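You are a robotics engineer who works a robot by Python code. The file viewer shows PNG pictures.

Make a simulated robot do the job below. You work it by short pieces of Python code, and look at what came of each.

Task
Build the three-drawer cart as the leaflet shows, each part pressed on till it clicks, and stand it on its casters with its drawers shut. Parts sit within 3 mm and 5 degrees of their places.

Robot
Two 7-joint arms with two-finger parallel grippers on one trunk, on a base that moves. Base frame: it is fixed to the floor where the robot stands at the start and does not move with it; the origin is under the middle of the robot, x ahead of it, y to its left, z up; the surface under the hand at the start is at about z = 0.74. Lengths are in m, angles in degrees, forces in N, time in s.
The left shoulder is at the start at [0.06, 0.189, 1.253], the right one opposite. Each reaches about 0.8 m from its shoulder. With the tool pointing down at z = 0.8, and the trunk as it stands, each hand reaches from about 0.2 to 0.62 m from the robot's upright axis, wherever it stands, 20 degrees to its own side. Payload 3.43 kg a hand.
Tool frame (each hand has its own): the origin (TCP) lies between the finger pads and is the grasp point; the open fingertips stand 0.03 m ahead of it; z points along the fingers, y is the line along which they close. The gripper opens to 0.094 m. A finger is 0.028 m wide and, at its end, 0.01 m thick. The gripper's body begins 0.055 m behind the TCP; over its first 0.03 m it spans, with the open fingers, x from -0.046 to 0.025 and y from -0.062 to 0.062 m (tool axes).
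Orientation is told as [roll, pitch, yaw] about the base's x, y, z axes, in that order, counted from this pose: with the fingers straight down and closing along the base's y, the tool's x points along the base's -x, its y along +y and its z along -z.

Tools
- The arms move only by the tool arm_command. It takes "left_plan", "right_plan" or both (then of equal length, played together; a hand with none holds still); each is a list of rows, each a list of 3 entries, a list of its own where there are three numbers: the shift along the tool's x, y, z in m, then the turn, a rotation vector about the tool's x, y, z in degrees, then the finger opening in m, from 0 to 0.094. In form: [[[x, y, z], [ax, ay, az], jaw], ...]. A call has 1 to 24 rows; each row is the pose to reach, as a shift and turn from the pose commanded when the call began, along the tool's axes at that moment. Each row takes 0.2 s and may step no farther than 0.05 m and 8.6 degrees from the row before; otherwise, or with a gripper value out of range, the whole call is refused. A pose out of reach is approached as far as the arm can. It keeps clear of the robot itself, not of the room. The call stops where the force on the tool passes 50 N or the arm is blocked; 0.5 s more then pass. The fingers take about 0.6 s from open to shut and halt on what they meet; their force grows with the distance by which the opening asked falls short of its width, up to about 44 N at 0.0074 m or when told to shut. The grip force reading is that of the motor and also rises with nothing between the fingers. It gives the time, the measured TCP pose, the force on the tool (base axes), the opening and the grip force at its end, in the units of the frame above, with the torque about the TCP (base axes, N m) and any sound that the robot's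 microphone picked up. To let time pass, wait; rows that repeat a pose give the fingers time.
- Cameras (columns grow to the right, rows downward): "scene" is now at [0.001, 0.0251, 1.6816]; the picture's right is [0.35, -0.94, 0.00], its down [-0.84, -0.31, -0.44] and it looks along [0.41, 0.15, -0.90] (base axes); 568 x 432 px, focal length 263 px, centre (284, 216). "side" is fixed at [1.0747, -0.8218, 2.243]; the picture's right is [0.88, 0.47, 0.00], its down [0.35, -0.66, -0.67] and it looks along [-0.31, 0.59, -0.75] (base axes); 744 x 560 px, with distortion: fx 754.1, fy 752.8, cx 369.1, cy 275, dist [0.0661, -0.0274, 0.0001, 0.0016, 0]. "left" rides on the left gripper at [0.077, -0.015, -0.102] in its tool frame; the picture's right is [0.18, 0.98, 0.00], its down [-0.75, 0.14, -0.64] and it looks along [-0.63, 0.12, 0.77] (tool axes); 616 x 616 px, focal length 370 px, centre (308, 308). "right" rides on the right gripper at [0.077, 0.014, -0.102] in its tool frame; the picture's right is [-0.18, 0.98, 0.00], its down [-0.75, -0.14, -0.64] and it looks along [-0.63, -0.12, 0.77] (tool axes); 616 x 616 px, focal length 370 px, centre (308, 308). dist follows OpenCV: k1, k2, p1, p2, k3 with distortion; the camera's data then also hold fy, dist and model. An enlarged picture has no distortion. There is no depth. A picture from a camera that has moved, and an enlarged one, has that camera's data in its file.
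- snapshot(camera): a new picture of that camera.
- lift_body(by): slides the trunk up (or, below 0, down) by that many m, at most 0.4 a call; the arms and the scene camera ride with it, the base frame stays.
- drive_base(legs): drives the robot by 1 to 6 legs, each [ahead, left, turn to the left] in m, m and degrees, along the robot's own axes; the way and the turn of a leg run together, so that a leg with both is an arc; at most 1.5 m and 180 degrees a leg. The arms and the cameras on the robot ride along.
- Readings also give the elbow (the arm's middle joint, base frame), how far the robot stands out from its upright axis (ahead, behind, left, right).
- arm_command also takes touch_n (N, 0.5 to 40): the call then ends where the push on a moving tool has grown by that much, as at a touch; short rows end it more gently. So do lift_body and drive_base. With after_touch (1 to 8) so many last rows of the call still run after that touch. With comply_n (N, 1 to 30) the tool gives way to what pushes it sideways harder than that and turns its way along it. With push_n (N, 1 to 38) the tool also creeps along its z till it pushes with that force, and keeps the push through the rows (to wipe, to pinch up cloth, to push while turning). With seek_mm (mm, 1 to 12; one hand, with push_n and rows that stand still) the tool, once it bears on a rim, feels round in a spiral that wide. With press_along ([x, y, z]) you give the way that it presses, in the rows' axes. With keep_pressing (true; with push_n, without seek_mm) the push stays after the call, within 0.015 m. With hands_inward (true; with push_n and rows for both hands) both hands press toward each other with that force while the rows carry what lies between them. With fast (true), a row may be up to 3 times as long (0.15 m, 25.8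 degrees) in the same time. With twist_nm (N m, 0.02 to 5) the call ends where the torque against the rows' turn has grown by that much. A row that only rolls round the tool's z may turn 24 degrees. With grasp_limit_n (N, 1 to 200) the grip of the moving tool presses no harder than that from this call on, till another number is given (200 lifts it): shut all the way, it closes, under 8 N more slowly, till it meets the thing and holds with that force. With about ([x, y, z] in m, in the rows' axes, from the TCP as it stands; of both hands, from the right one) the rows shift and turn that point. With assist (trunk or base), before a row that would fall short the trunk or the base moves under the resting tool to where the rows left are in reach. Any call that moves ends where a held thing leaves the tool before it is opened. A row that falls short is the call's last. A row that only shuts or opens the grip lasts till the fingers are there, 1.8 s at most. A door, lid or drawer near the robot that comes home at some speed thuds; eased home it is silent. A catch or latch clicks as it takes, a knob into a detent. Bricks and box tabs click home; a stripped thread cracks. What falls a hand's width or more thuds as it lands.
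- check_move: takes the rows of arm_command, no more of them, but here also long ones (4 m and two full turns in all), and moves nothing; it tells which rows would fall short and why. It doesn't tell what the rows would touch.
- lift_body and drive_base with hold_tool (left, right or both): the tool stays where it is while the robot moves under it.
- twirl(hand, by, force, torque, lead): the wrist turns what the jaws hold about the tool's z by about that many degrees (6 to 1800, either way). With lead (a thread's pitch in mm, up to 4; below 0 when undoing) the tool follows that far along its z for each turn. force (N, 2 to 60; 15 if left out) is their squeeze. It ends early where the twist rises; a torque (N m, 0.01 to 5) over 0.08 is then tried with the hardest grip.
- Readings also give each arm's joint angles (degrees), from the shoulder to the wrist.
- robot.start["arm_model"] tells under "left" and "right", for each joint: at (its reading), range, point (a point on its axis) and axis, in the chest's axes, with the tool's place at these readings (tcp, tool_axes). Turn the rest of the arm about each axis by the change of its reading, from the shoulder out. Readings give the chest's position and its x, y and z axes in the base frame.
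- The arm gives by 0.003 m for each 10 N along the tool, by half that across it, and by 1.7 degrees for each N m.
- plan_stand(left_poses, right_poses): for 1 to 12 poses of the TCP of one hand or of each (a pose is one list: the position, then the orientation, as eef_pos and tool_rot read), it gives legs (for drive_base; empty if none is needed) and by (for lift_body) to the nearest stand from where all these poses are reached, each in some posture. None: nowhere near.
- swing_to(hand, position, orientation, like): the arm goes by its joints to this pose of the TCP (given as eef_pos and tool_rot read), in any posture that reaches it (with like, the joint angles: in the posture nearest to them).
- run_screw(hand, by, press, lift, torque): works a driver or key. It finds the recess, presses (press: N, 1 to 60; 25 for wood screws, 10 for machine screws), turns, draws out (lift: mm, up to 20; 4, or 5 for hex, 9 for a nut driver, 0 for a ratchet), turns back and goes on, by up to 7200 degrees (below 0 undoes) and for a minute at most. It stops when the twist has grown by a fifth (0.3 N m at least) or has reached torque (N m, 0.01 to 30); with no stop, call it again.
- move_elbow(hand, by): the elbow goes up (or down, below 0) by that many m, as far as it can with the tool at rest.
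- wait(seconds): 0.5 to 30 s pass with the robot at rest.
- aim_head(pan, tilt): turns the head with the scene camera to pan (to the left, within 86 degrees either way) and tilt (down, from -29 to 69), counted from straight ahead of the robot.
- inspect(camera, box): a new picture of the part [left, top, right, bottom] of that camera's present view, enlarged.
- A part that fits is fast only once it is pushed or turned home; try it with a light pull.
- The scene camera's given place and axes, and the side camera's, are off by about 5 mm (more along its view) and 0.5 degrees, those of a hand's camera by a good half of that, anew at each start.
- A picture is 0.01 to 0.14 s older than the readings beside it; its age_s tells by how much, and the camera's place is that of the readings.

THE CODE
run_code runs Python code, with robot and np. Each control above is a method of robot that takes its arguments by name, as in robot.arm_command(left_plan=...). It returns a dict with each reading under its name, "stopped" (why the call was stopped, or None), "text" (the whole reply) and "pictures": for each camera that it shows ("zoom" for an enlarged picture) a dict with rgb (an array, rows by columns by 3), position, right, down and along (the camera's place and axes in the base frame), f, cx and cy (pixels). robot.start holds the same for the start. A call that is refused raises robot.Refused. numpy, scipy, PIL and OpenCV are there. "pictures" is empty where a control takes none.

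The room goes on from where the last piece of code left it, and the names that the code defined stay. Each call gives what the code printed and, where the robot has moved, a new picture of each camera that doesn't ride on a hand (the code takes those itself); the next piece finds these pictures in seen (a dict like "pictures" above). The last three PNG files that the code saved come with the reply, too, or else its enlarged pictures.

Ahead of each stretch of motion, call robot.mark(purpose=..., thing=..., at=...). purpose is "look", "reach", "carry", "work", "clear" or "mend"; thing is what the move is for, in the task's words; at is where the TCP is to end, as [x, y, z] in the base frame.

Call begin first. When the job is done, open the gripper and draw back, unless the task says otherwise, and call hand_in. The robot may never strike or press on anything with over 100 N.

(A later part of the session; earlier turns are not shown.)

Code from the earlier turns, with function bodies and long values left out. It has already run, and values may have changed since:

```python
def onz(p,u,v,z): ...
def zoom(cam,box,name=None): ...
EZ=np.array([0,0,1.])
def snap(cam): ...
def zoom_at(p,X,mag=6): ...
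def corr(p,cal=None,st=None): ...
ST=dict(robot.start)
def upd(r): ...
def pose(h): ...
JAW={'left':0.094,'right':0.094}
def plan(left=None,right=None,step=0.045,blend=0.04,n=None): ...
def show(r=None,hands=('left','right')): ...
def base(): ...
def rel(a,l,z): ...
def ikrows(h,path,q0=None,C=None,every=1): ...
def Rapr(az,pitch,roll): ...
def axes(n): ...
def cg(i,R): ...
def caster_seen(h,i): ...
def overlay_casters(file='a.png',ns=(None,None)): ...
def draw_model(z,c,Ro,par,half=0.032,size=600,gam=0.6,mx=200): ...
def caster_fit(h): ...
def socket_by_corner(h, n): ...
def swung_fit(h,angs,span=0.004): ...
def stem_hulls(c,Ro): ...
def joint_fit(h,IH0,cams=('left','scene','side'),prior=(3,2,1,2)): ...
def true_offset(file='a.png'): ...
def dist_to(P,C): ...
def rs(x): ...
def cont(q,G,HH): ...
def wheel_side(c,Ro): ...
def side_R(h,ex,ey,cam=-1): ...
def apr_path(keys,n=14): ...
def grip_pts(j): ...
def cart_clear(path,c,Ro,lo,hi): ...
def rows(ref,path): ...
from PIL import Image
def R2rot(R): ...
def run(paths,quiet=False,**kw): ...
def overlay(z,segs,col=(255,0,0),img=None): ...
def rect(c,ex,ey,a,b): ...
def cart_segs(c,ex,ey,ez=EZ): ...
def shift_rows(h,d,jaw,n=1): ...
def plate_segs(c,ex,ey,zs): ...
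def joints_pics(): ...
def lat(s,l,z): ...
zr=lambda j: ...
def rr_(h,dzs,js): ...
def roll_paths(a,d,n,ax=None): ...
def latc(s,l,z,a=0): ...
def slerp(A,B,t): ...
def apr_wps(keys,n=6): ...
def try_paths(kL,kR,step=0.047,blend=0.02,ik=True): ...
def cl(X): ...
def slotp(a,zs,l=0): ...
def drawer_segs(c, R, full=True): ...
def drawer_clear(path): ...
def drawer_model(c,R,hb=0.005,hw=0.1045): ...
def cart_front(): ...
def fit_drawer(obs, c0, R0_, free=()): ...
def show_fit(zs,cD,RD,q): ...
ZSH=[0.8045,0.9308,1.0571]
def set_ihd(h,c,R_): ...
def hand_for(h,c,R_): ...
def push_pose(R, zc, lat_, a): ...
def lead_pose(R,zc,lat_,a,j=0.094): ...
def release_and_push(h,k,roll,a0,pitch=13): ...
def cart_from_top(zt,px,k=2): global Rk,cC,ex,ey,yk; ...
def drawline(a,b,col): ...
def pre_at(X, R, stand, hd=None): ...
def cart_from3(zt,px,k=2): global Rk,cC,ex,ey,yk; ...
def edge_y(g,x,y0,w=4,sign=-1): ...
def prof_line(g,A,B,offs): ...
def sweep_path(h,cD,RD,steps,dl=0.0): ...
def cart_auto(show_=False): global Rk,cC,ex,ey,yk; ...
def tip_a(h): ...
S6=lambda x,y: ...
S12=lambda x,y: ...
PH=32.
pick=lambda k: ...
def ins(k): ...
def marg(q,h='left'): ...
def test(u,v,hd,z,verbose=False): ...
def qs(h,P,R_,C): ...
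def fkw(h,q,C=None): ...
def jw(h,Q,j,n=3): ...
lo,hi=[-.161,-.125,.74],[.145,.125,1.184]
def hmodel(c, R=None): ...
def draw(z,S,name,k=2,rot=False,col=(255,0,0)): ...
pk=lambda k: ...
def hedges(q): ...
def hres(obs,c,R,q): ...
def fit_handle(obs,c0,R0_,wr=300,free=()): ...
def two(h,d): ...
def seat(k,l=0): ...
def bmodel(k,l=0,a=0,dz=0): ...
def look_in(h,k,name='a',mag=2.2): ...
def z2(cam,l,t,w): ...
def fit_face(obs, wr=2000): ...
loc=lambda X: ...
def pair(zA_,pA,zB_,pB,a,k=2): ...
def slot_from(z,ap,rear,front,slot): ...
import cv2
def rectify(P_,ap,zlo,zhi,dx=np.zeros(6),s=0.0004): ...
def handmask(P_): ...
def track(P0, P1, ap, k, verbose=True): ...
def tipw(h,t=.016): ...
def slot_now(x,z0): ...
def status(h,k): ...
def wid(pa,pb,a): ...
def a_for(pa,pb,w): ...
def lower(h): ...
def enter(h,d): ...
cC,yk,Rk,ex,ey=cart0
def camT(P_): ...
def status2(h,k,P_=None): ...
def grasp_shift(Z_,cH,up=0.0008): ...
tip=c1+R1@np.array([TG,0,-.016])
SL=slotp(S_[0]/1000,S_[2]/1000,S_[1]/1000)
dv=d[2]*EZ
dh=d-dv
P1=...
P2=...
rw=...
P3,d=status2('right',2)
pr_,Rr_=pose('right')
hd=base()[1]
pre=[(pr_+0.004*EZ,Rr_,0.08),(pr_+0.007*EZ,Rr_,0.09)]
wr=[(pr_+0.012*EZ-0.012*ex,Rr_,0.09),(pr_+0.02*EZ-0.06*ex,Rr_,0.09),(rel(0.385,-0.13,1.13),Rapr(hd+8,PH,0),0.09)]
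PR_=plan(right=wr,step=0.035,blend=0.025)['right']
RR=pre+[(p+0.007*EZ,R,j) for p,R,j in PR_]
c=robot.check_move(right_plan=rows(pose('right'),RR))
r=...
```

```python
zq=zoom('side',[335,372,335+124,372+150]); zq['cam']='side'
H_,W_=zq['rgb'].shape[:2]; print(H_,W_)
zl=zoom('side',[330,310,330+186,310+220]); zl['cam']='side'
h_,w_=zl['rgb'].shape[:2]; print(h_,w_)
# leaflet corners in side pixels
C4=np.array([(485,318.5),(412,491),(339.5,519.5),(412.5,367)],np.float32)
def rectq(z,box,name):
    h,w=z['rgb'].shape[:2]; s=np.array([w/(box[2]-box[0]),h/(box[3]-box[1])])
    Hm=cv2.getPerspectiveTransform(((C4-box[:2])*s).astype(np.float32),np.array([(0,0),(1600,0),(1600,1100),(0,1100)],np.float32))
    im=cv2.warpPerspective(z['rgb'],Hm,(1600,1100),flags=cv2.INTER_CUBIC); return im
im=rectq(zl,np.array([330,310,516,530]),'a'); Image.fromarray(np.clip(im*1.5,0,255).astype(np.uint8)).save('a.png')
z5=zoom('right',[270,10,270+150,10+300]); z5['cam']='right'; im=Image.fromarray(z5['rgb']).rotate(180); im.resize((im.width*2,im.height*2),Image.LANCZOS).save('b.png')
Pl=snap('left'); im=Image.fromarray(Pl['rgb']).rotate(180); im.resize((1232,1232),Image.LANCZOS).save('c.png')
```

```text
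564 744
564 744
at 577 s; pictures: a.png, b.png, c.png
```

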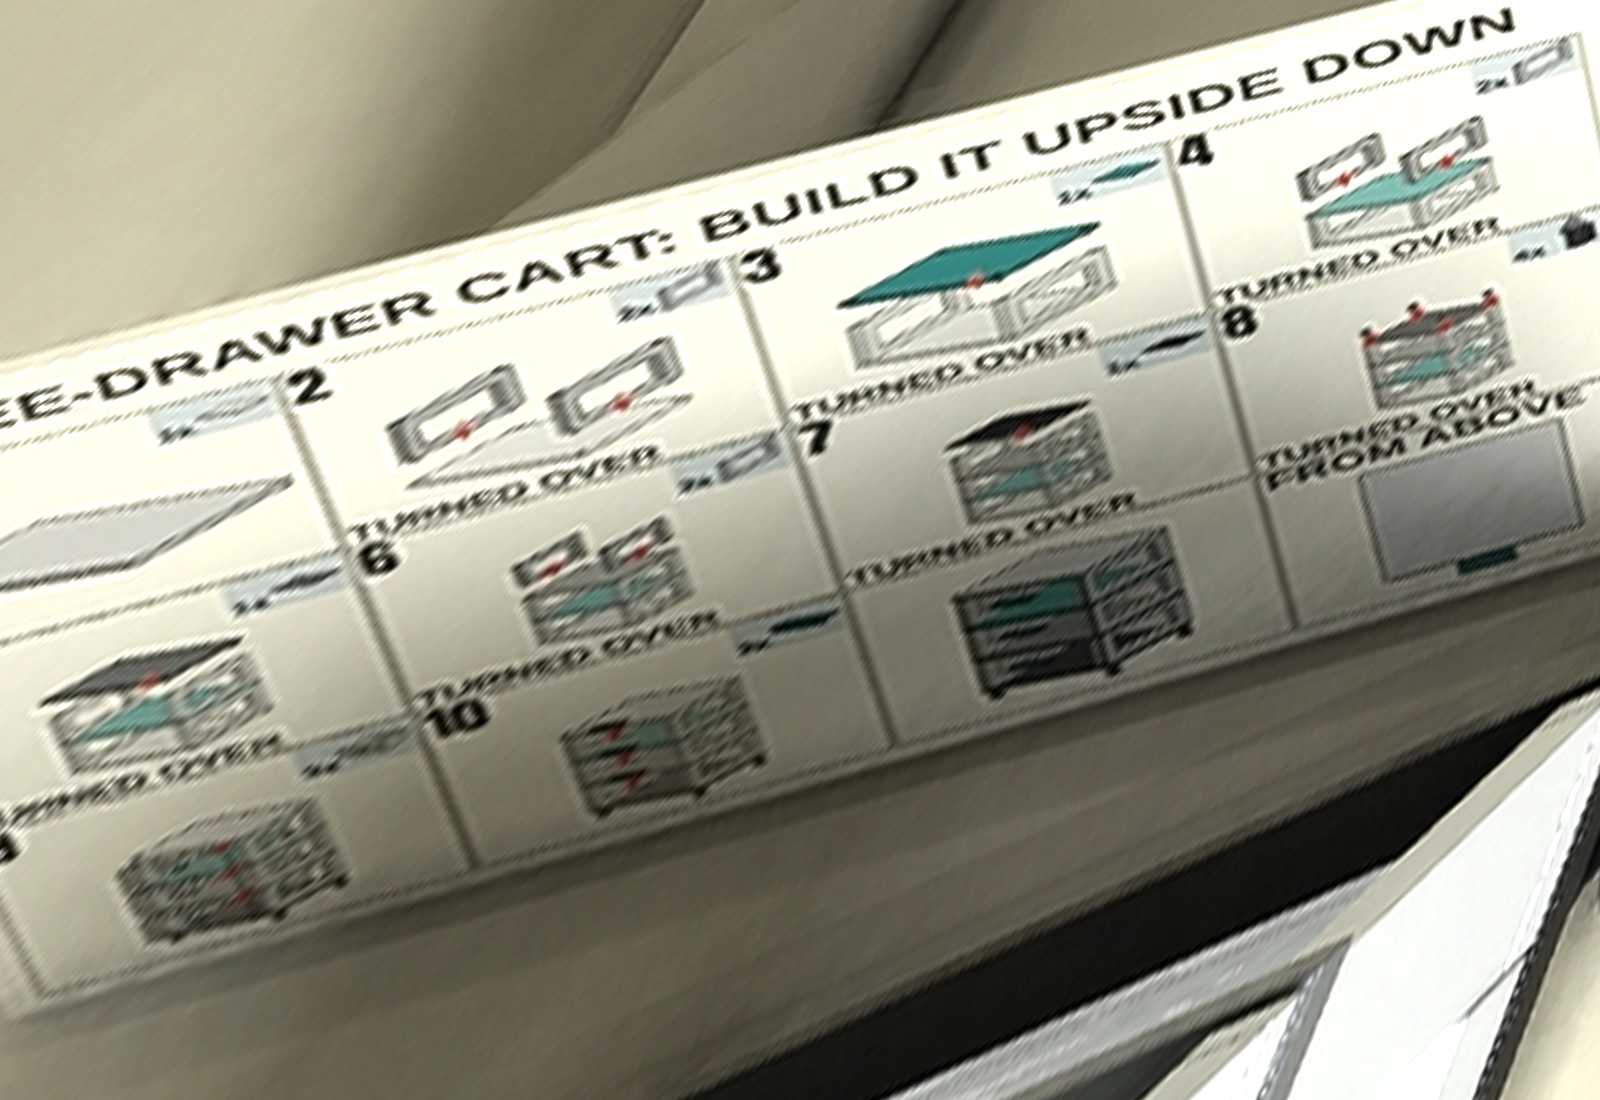

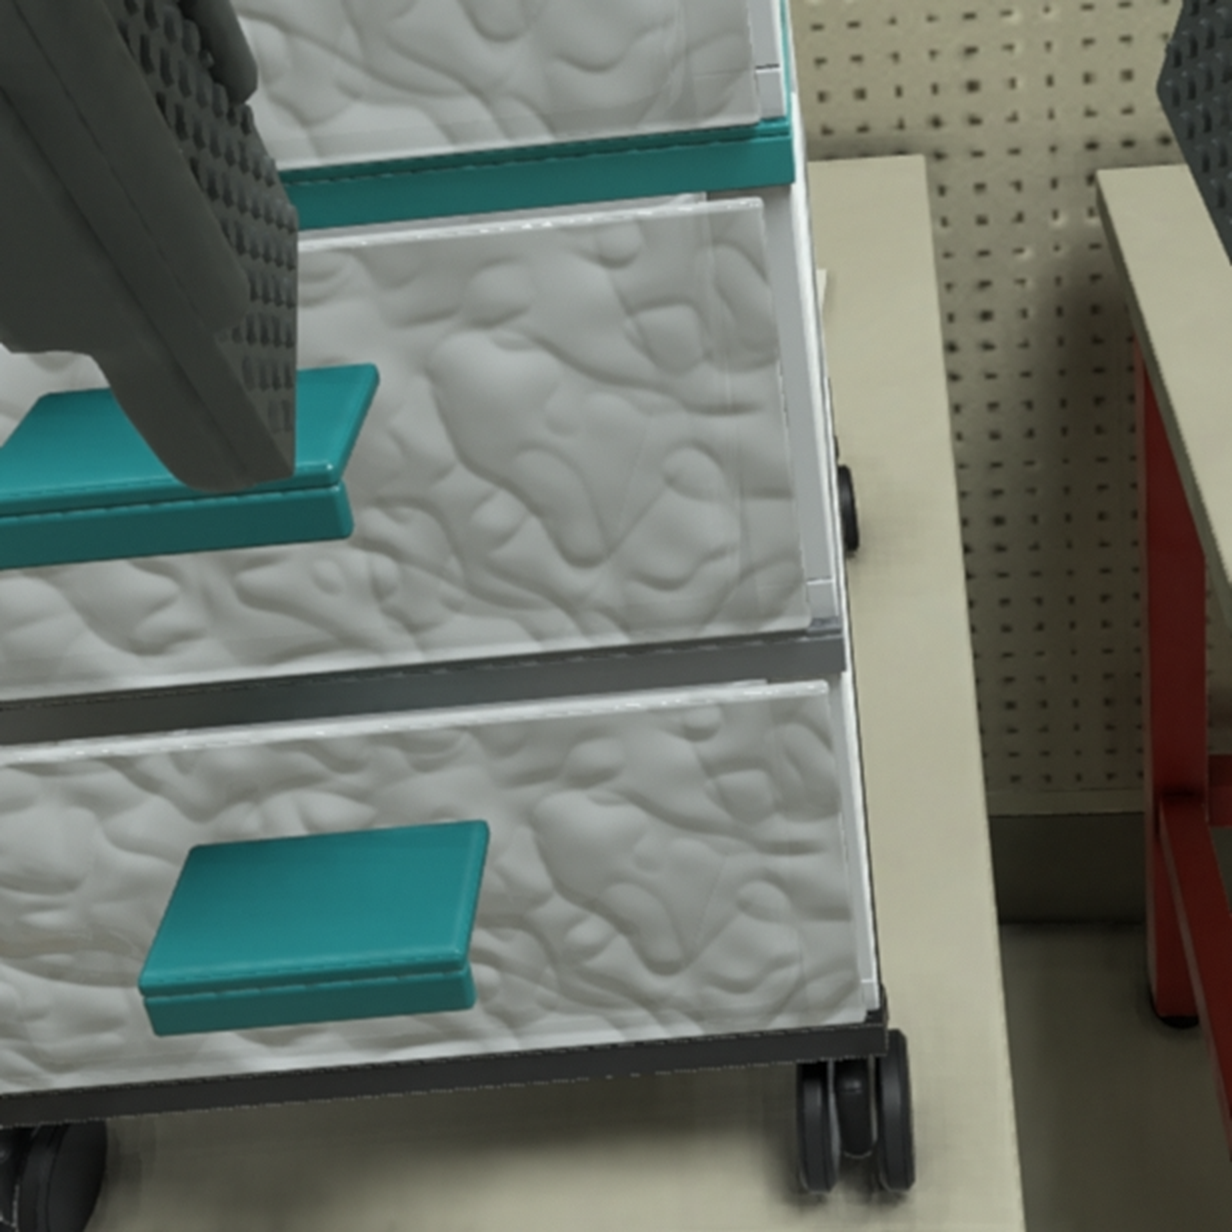

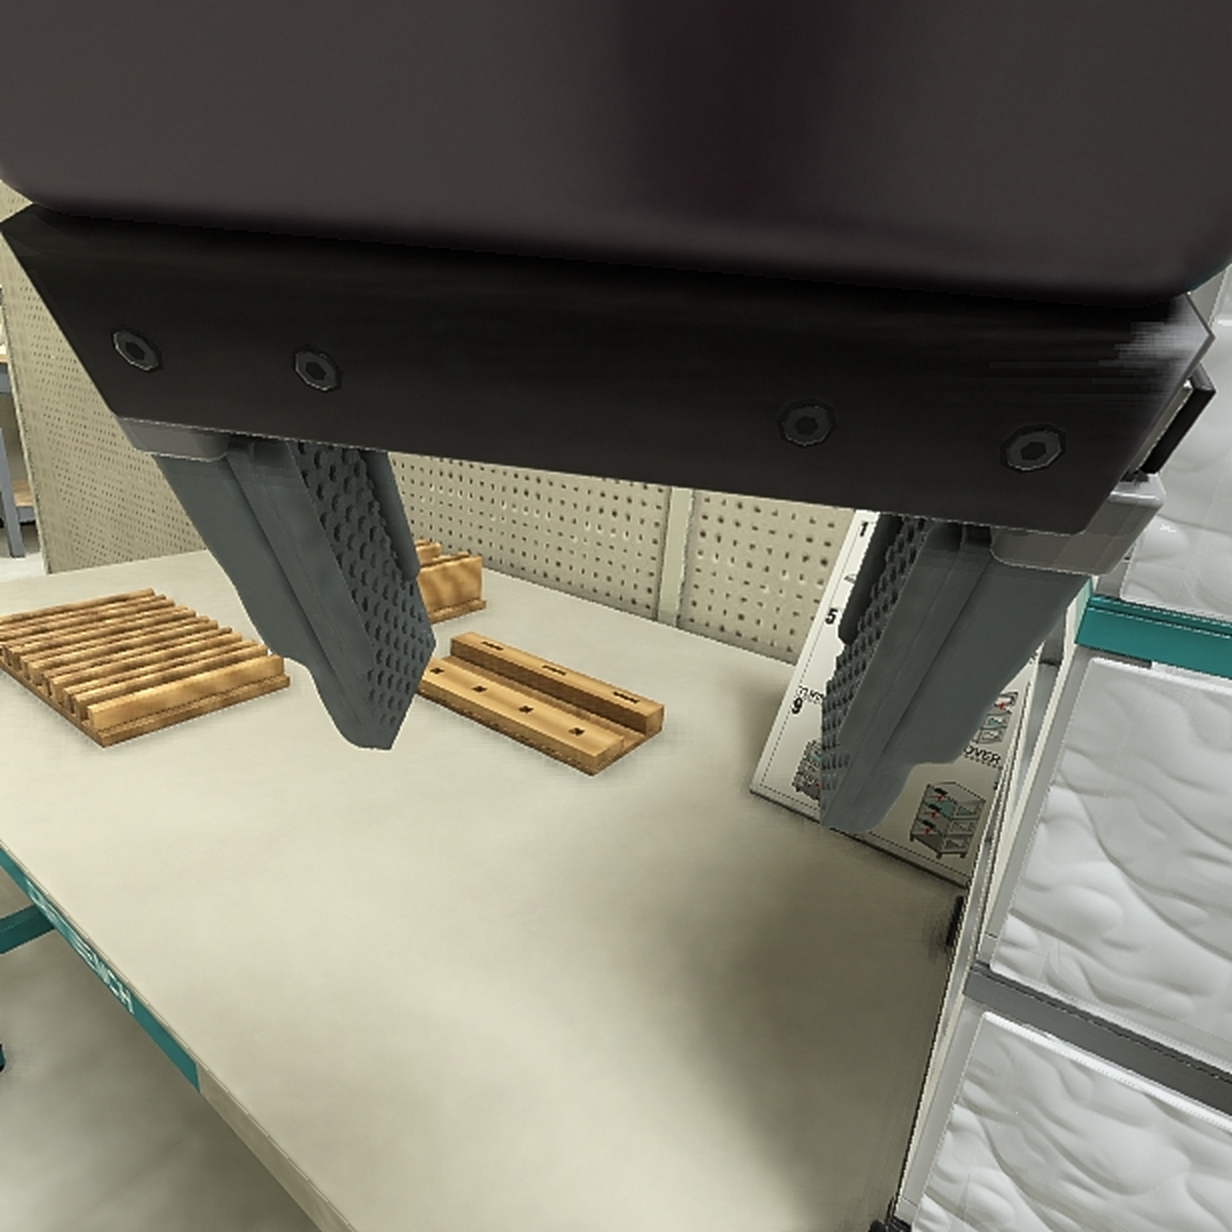

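```python
sd=snap('side'); s0=robot.start['pictures']['side']['rgb']
Image.fromarray(np.hstack([s0,sd['rgb']])).save('a.png')
# right camera zoom (shown turned by 180 degrees, 2x): bottom right corners of the panels and the shelves' top front edges
zc5=corr(z5); un=lambda x,y:((1232-x)/2,(1232-y)/2)
for k,pan,sh in((2,(740,125),(740,139)),(1,(790,631),(790,642)),(0,(850,1021),(850,1026))):
    a=cl(onz(zc5,*un(*pan),ZSH[k]+0.001))[0]; b=cl(onz(zc5,*un(*sh),ZSH[k]-0.001))[0]
    print('drawer',k+1,'front behind the shelf edge by %.1f mm'%((a-b)*1000))
for h in('left','right'):
    p,R=pose(h); print(h,'clear of the cart by',cart_clear([(p,R,0.09)],cC*np.array([1,1,0]),Rk,[-.185,-.125,.74],hi),ST[h+'_width'])
```

```text
drawer 3 front behind the shelf edge by 2.2 mm
drawer 2 front behind the shelf edge by 1.2 mm
drawer 1 front behind the shelf edge by -0.1 mm
left clear of the cart by [np.float64(0.052)] 0.0833
right clear of the cart by [np.float64(0.096)] 0.0899
at 577 s; pictures: a.png
```

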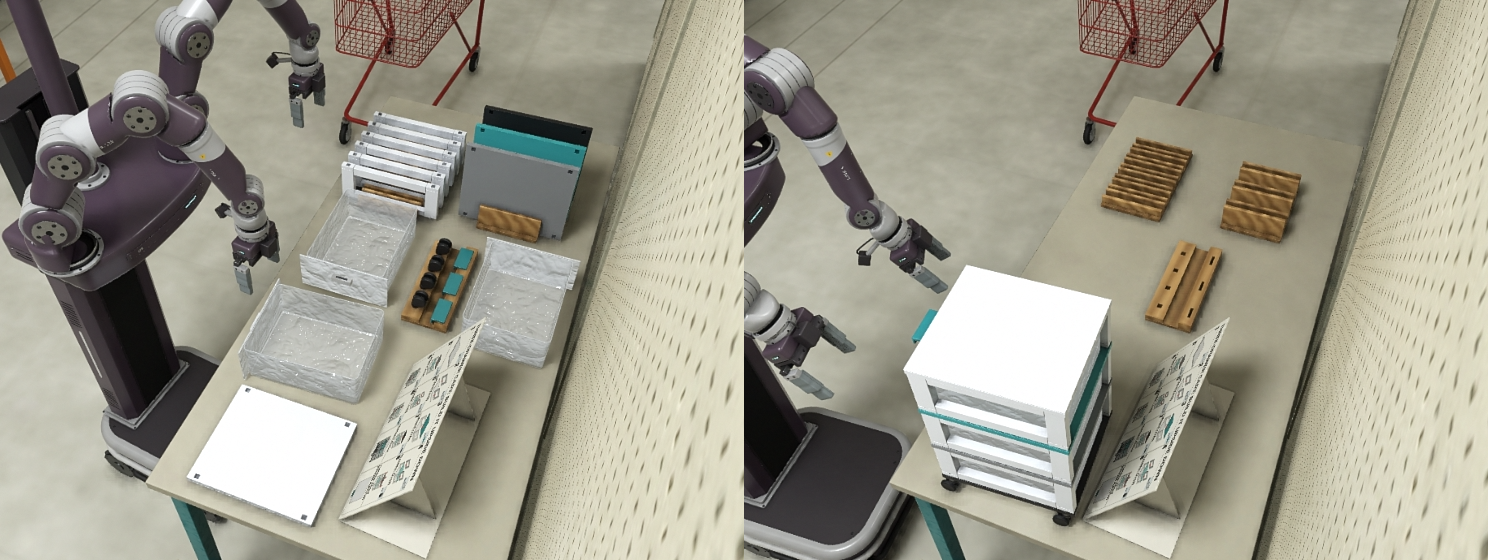

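Request:
hand_in()

```text
Handed in.
```

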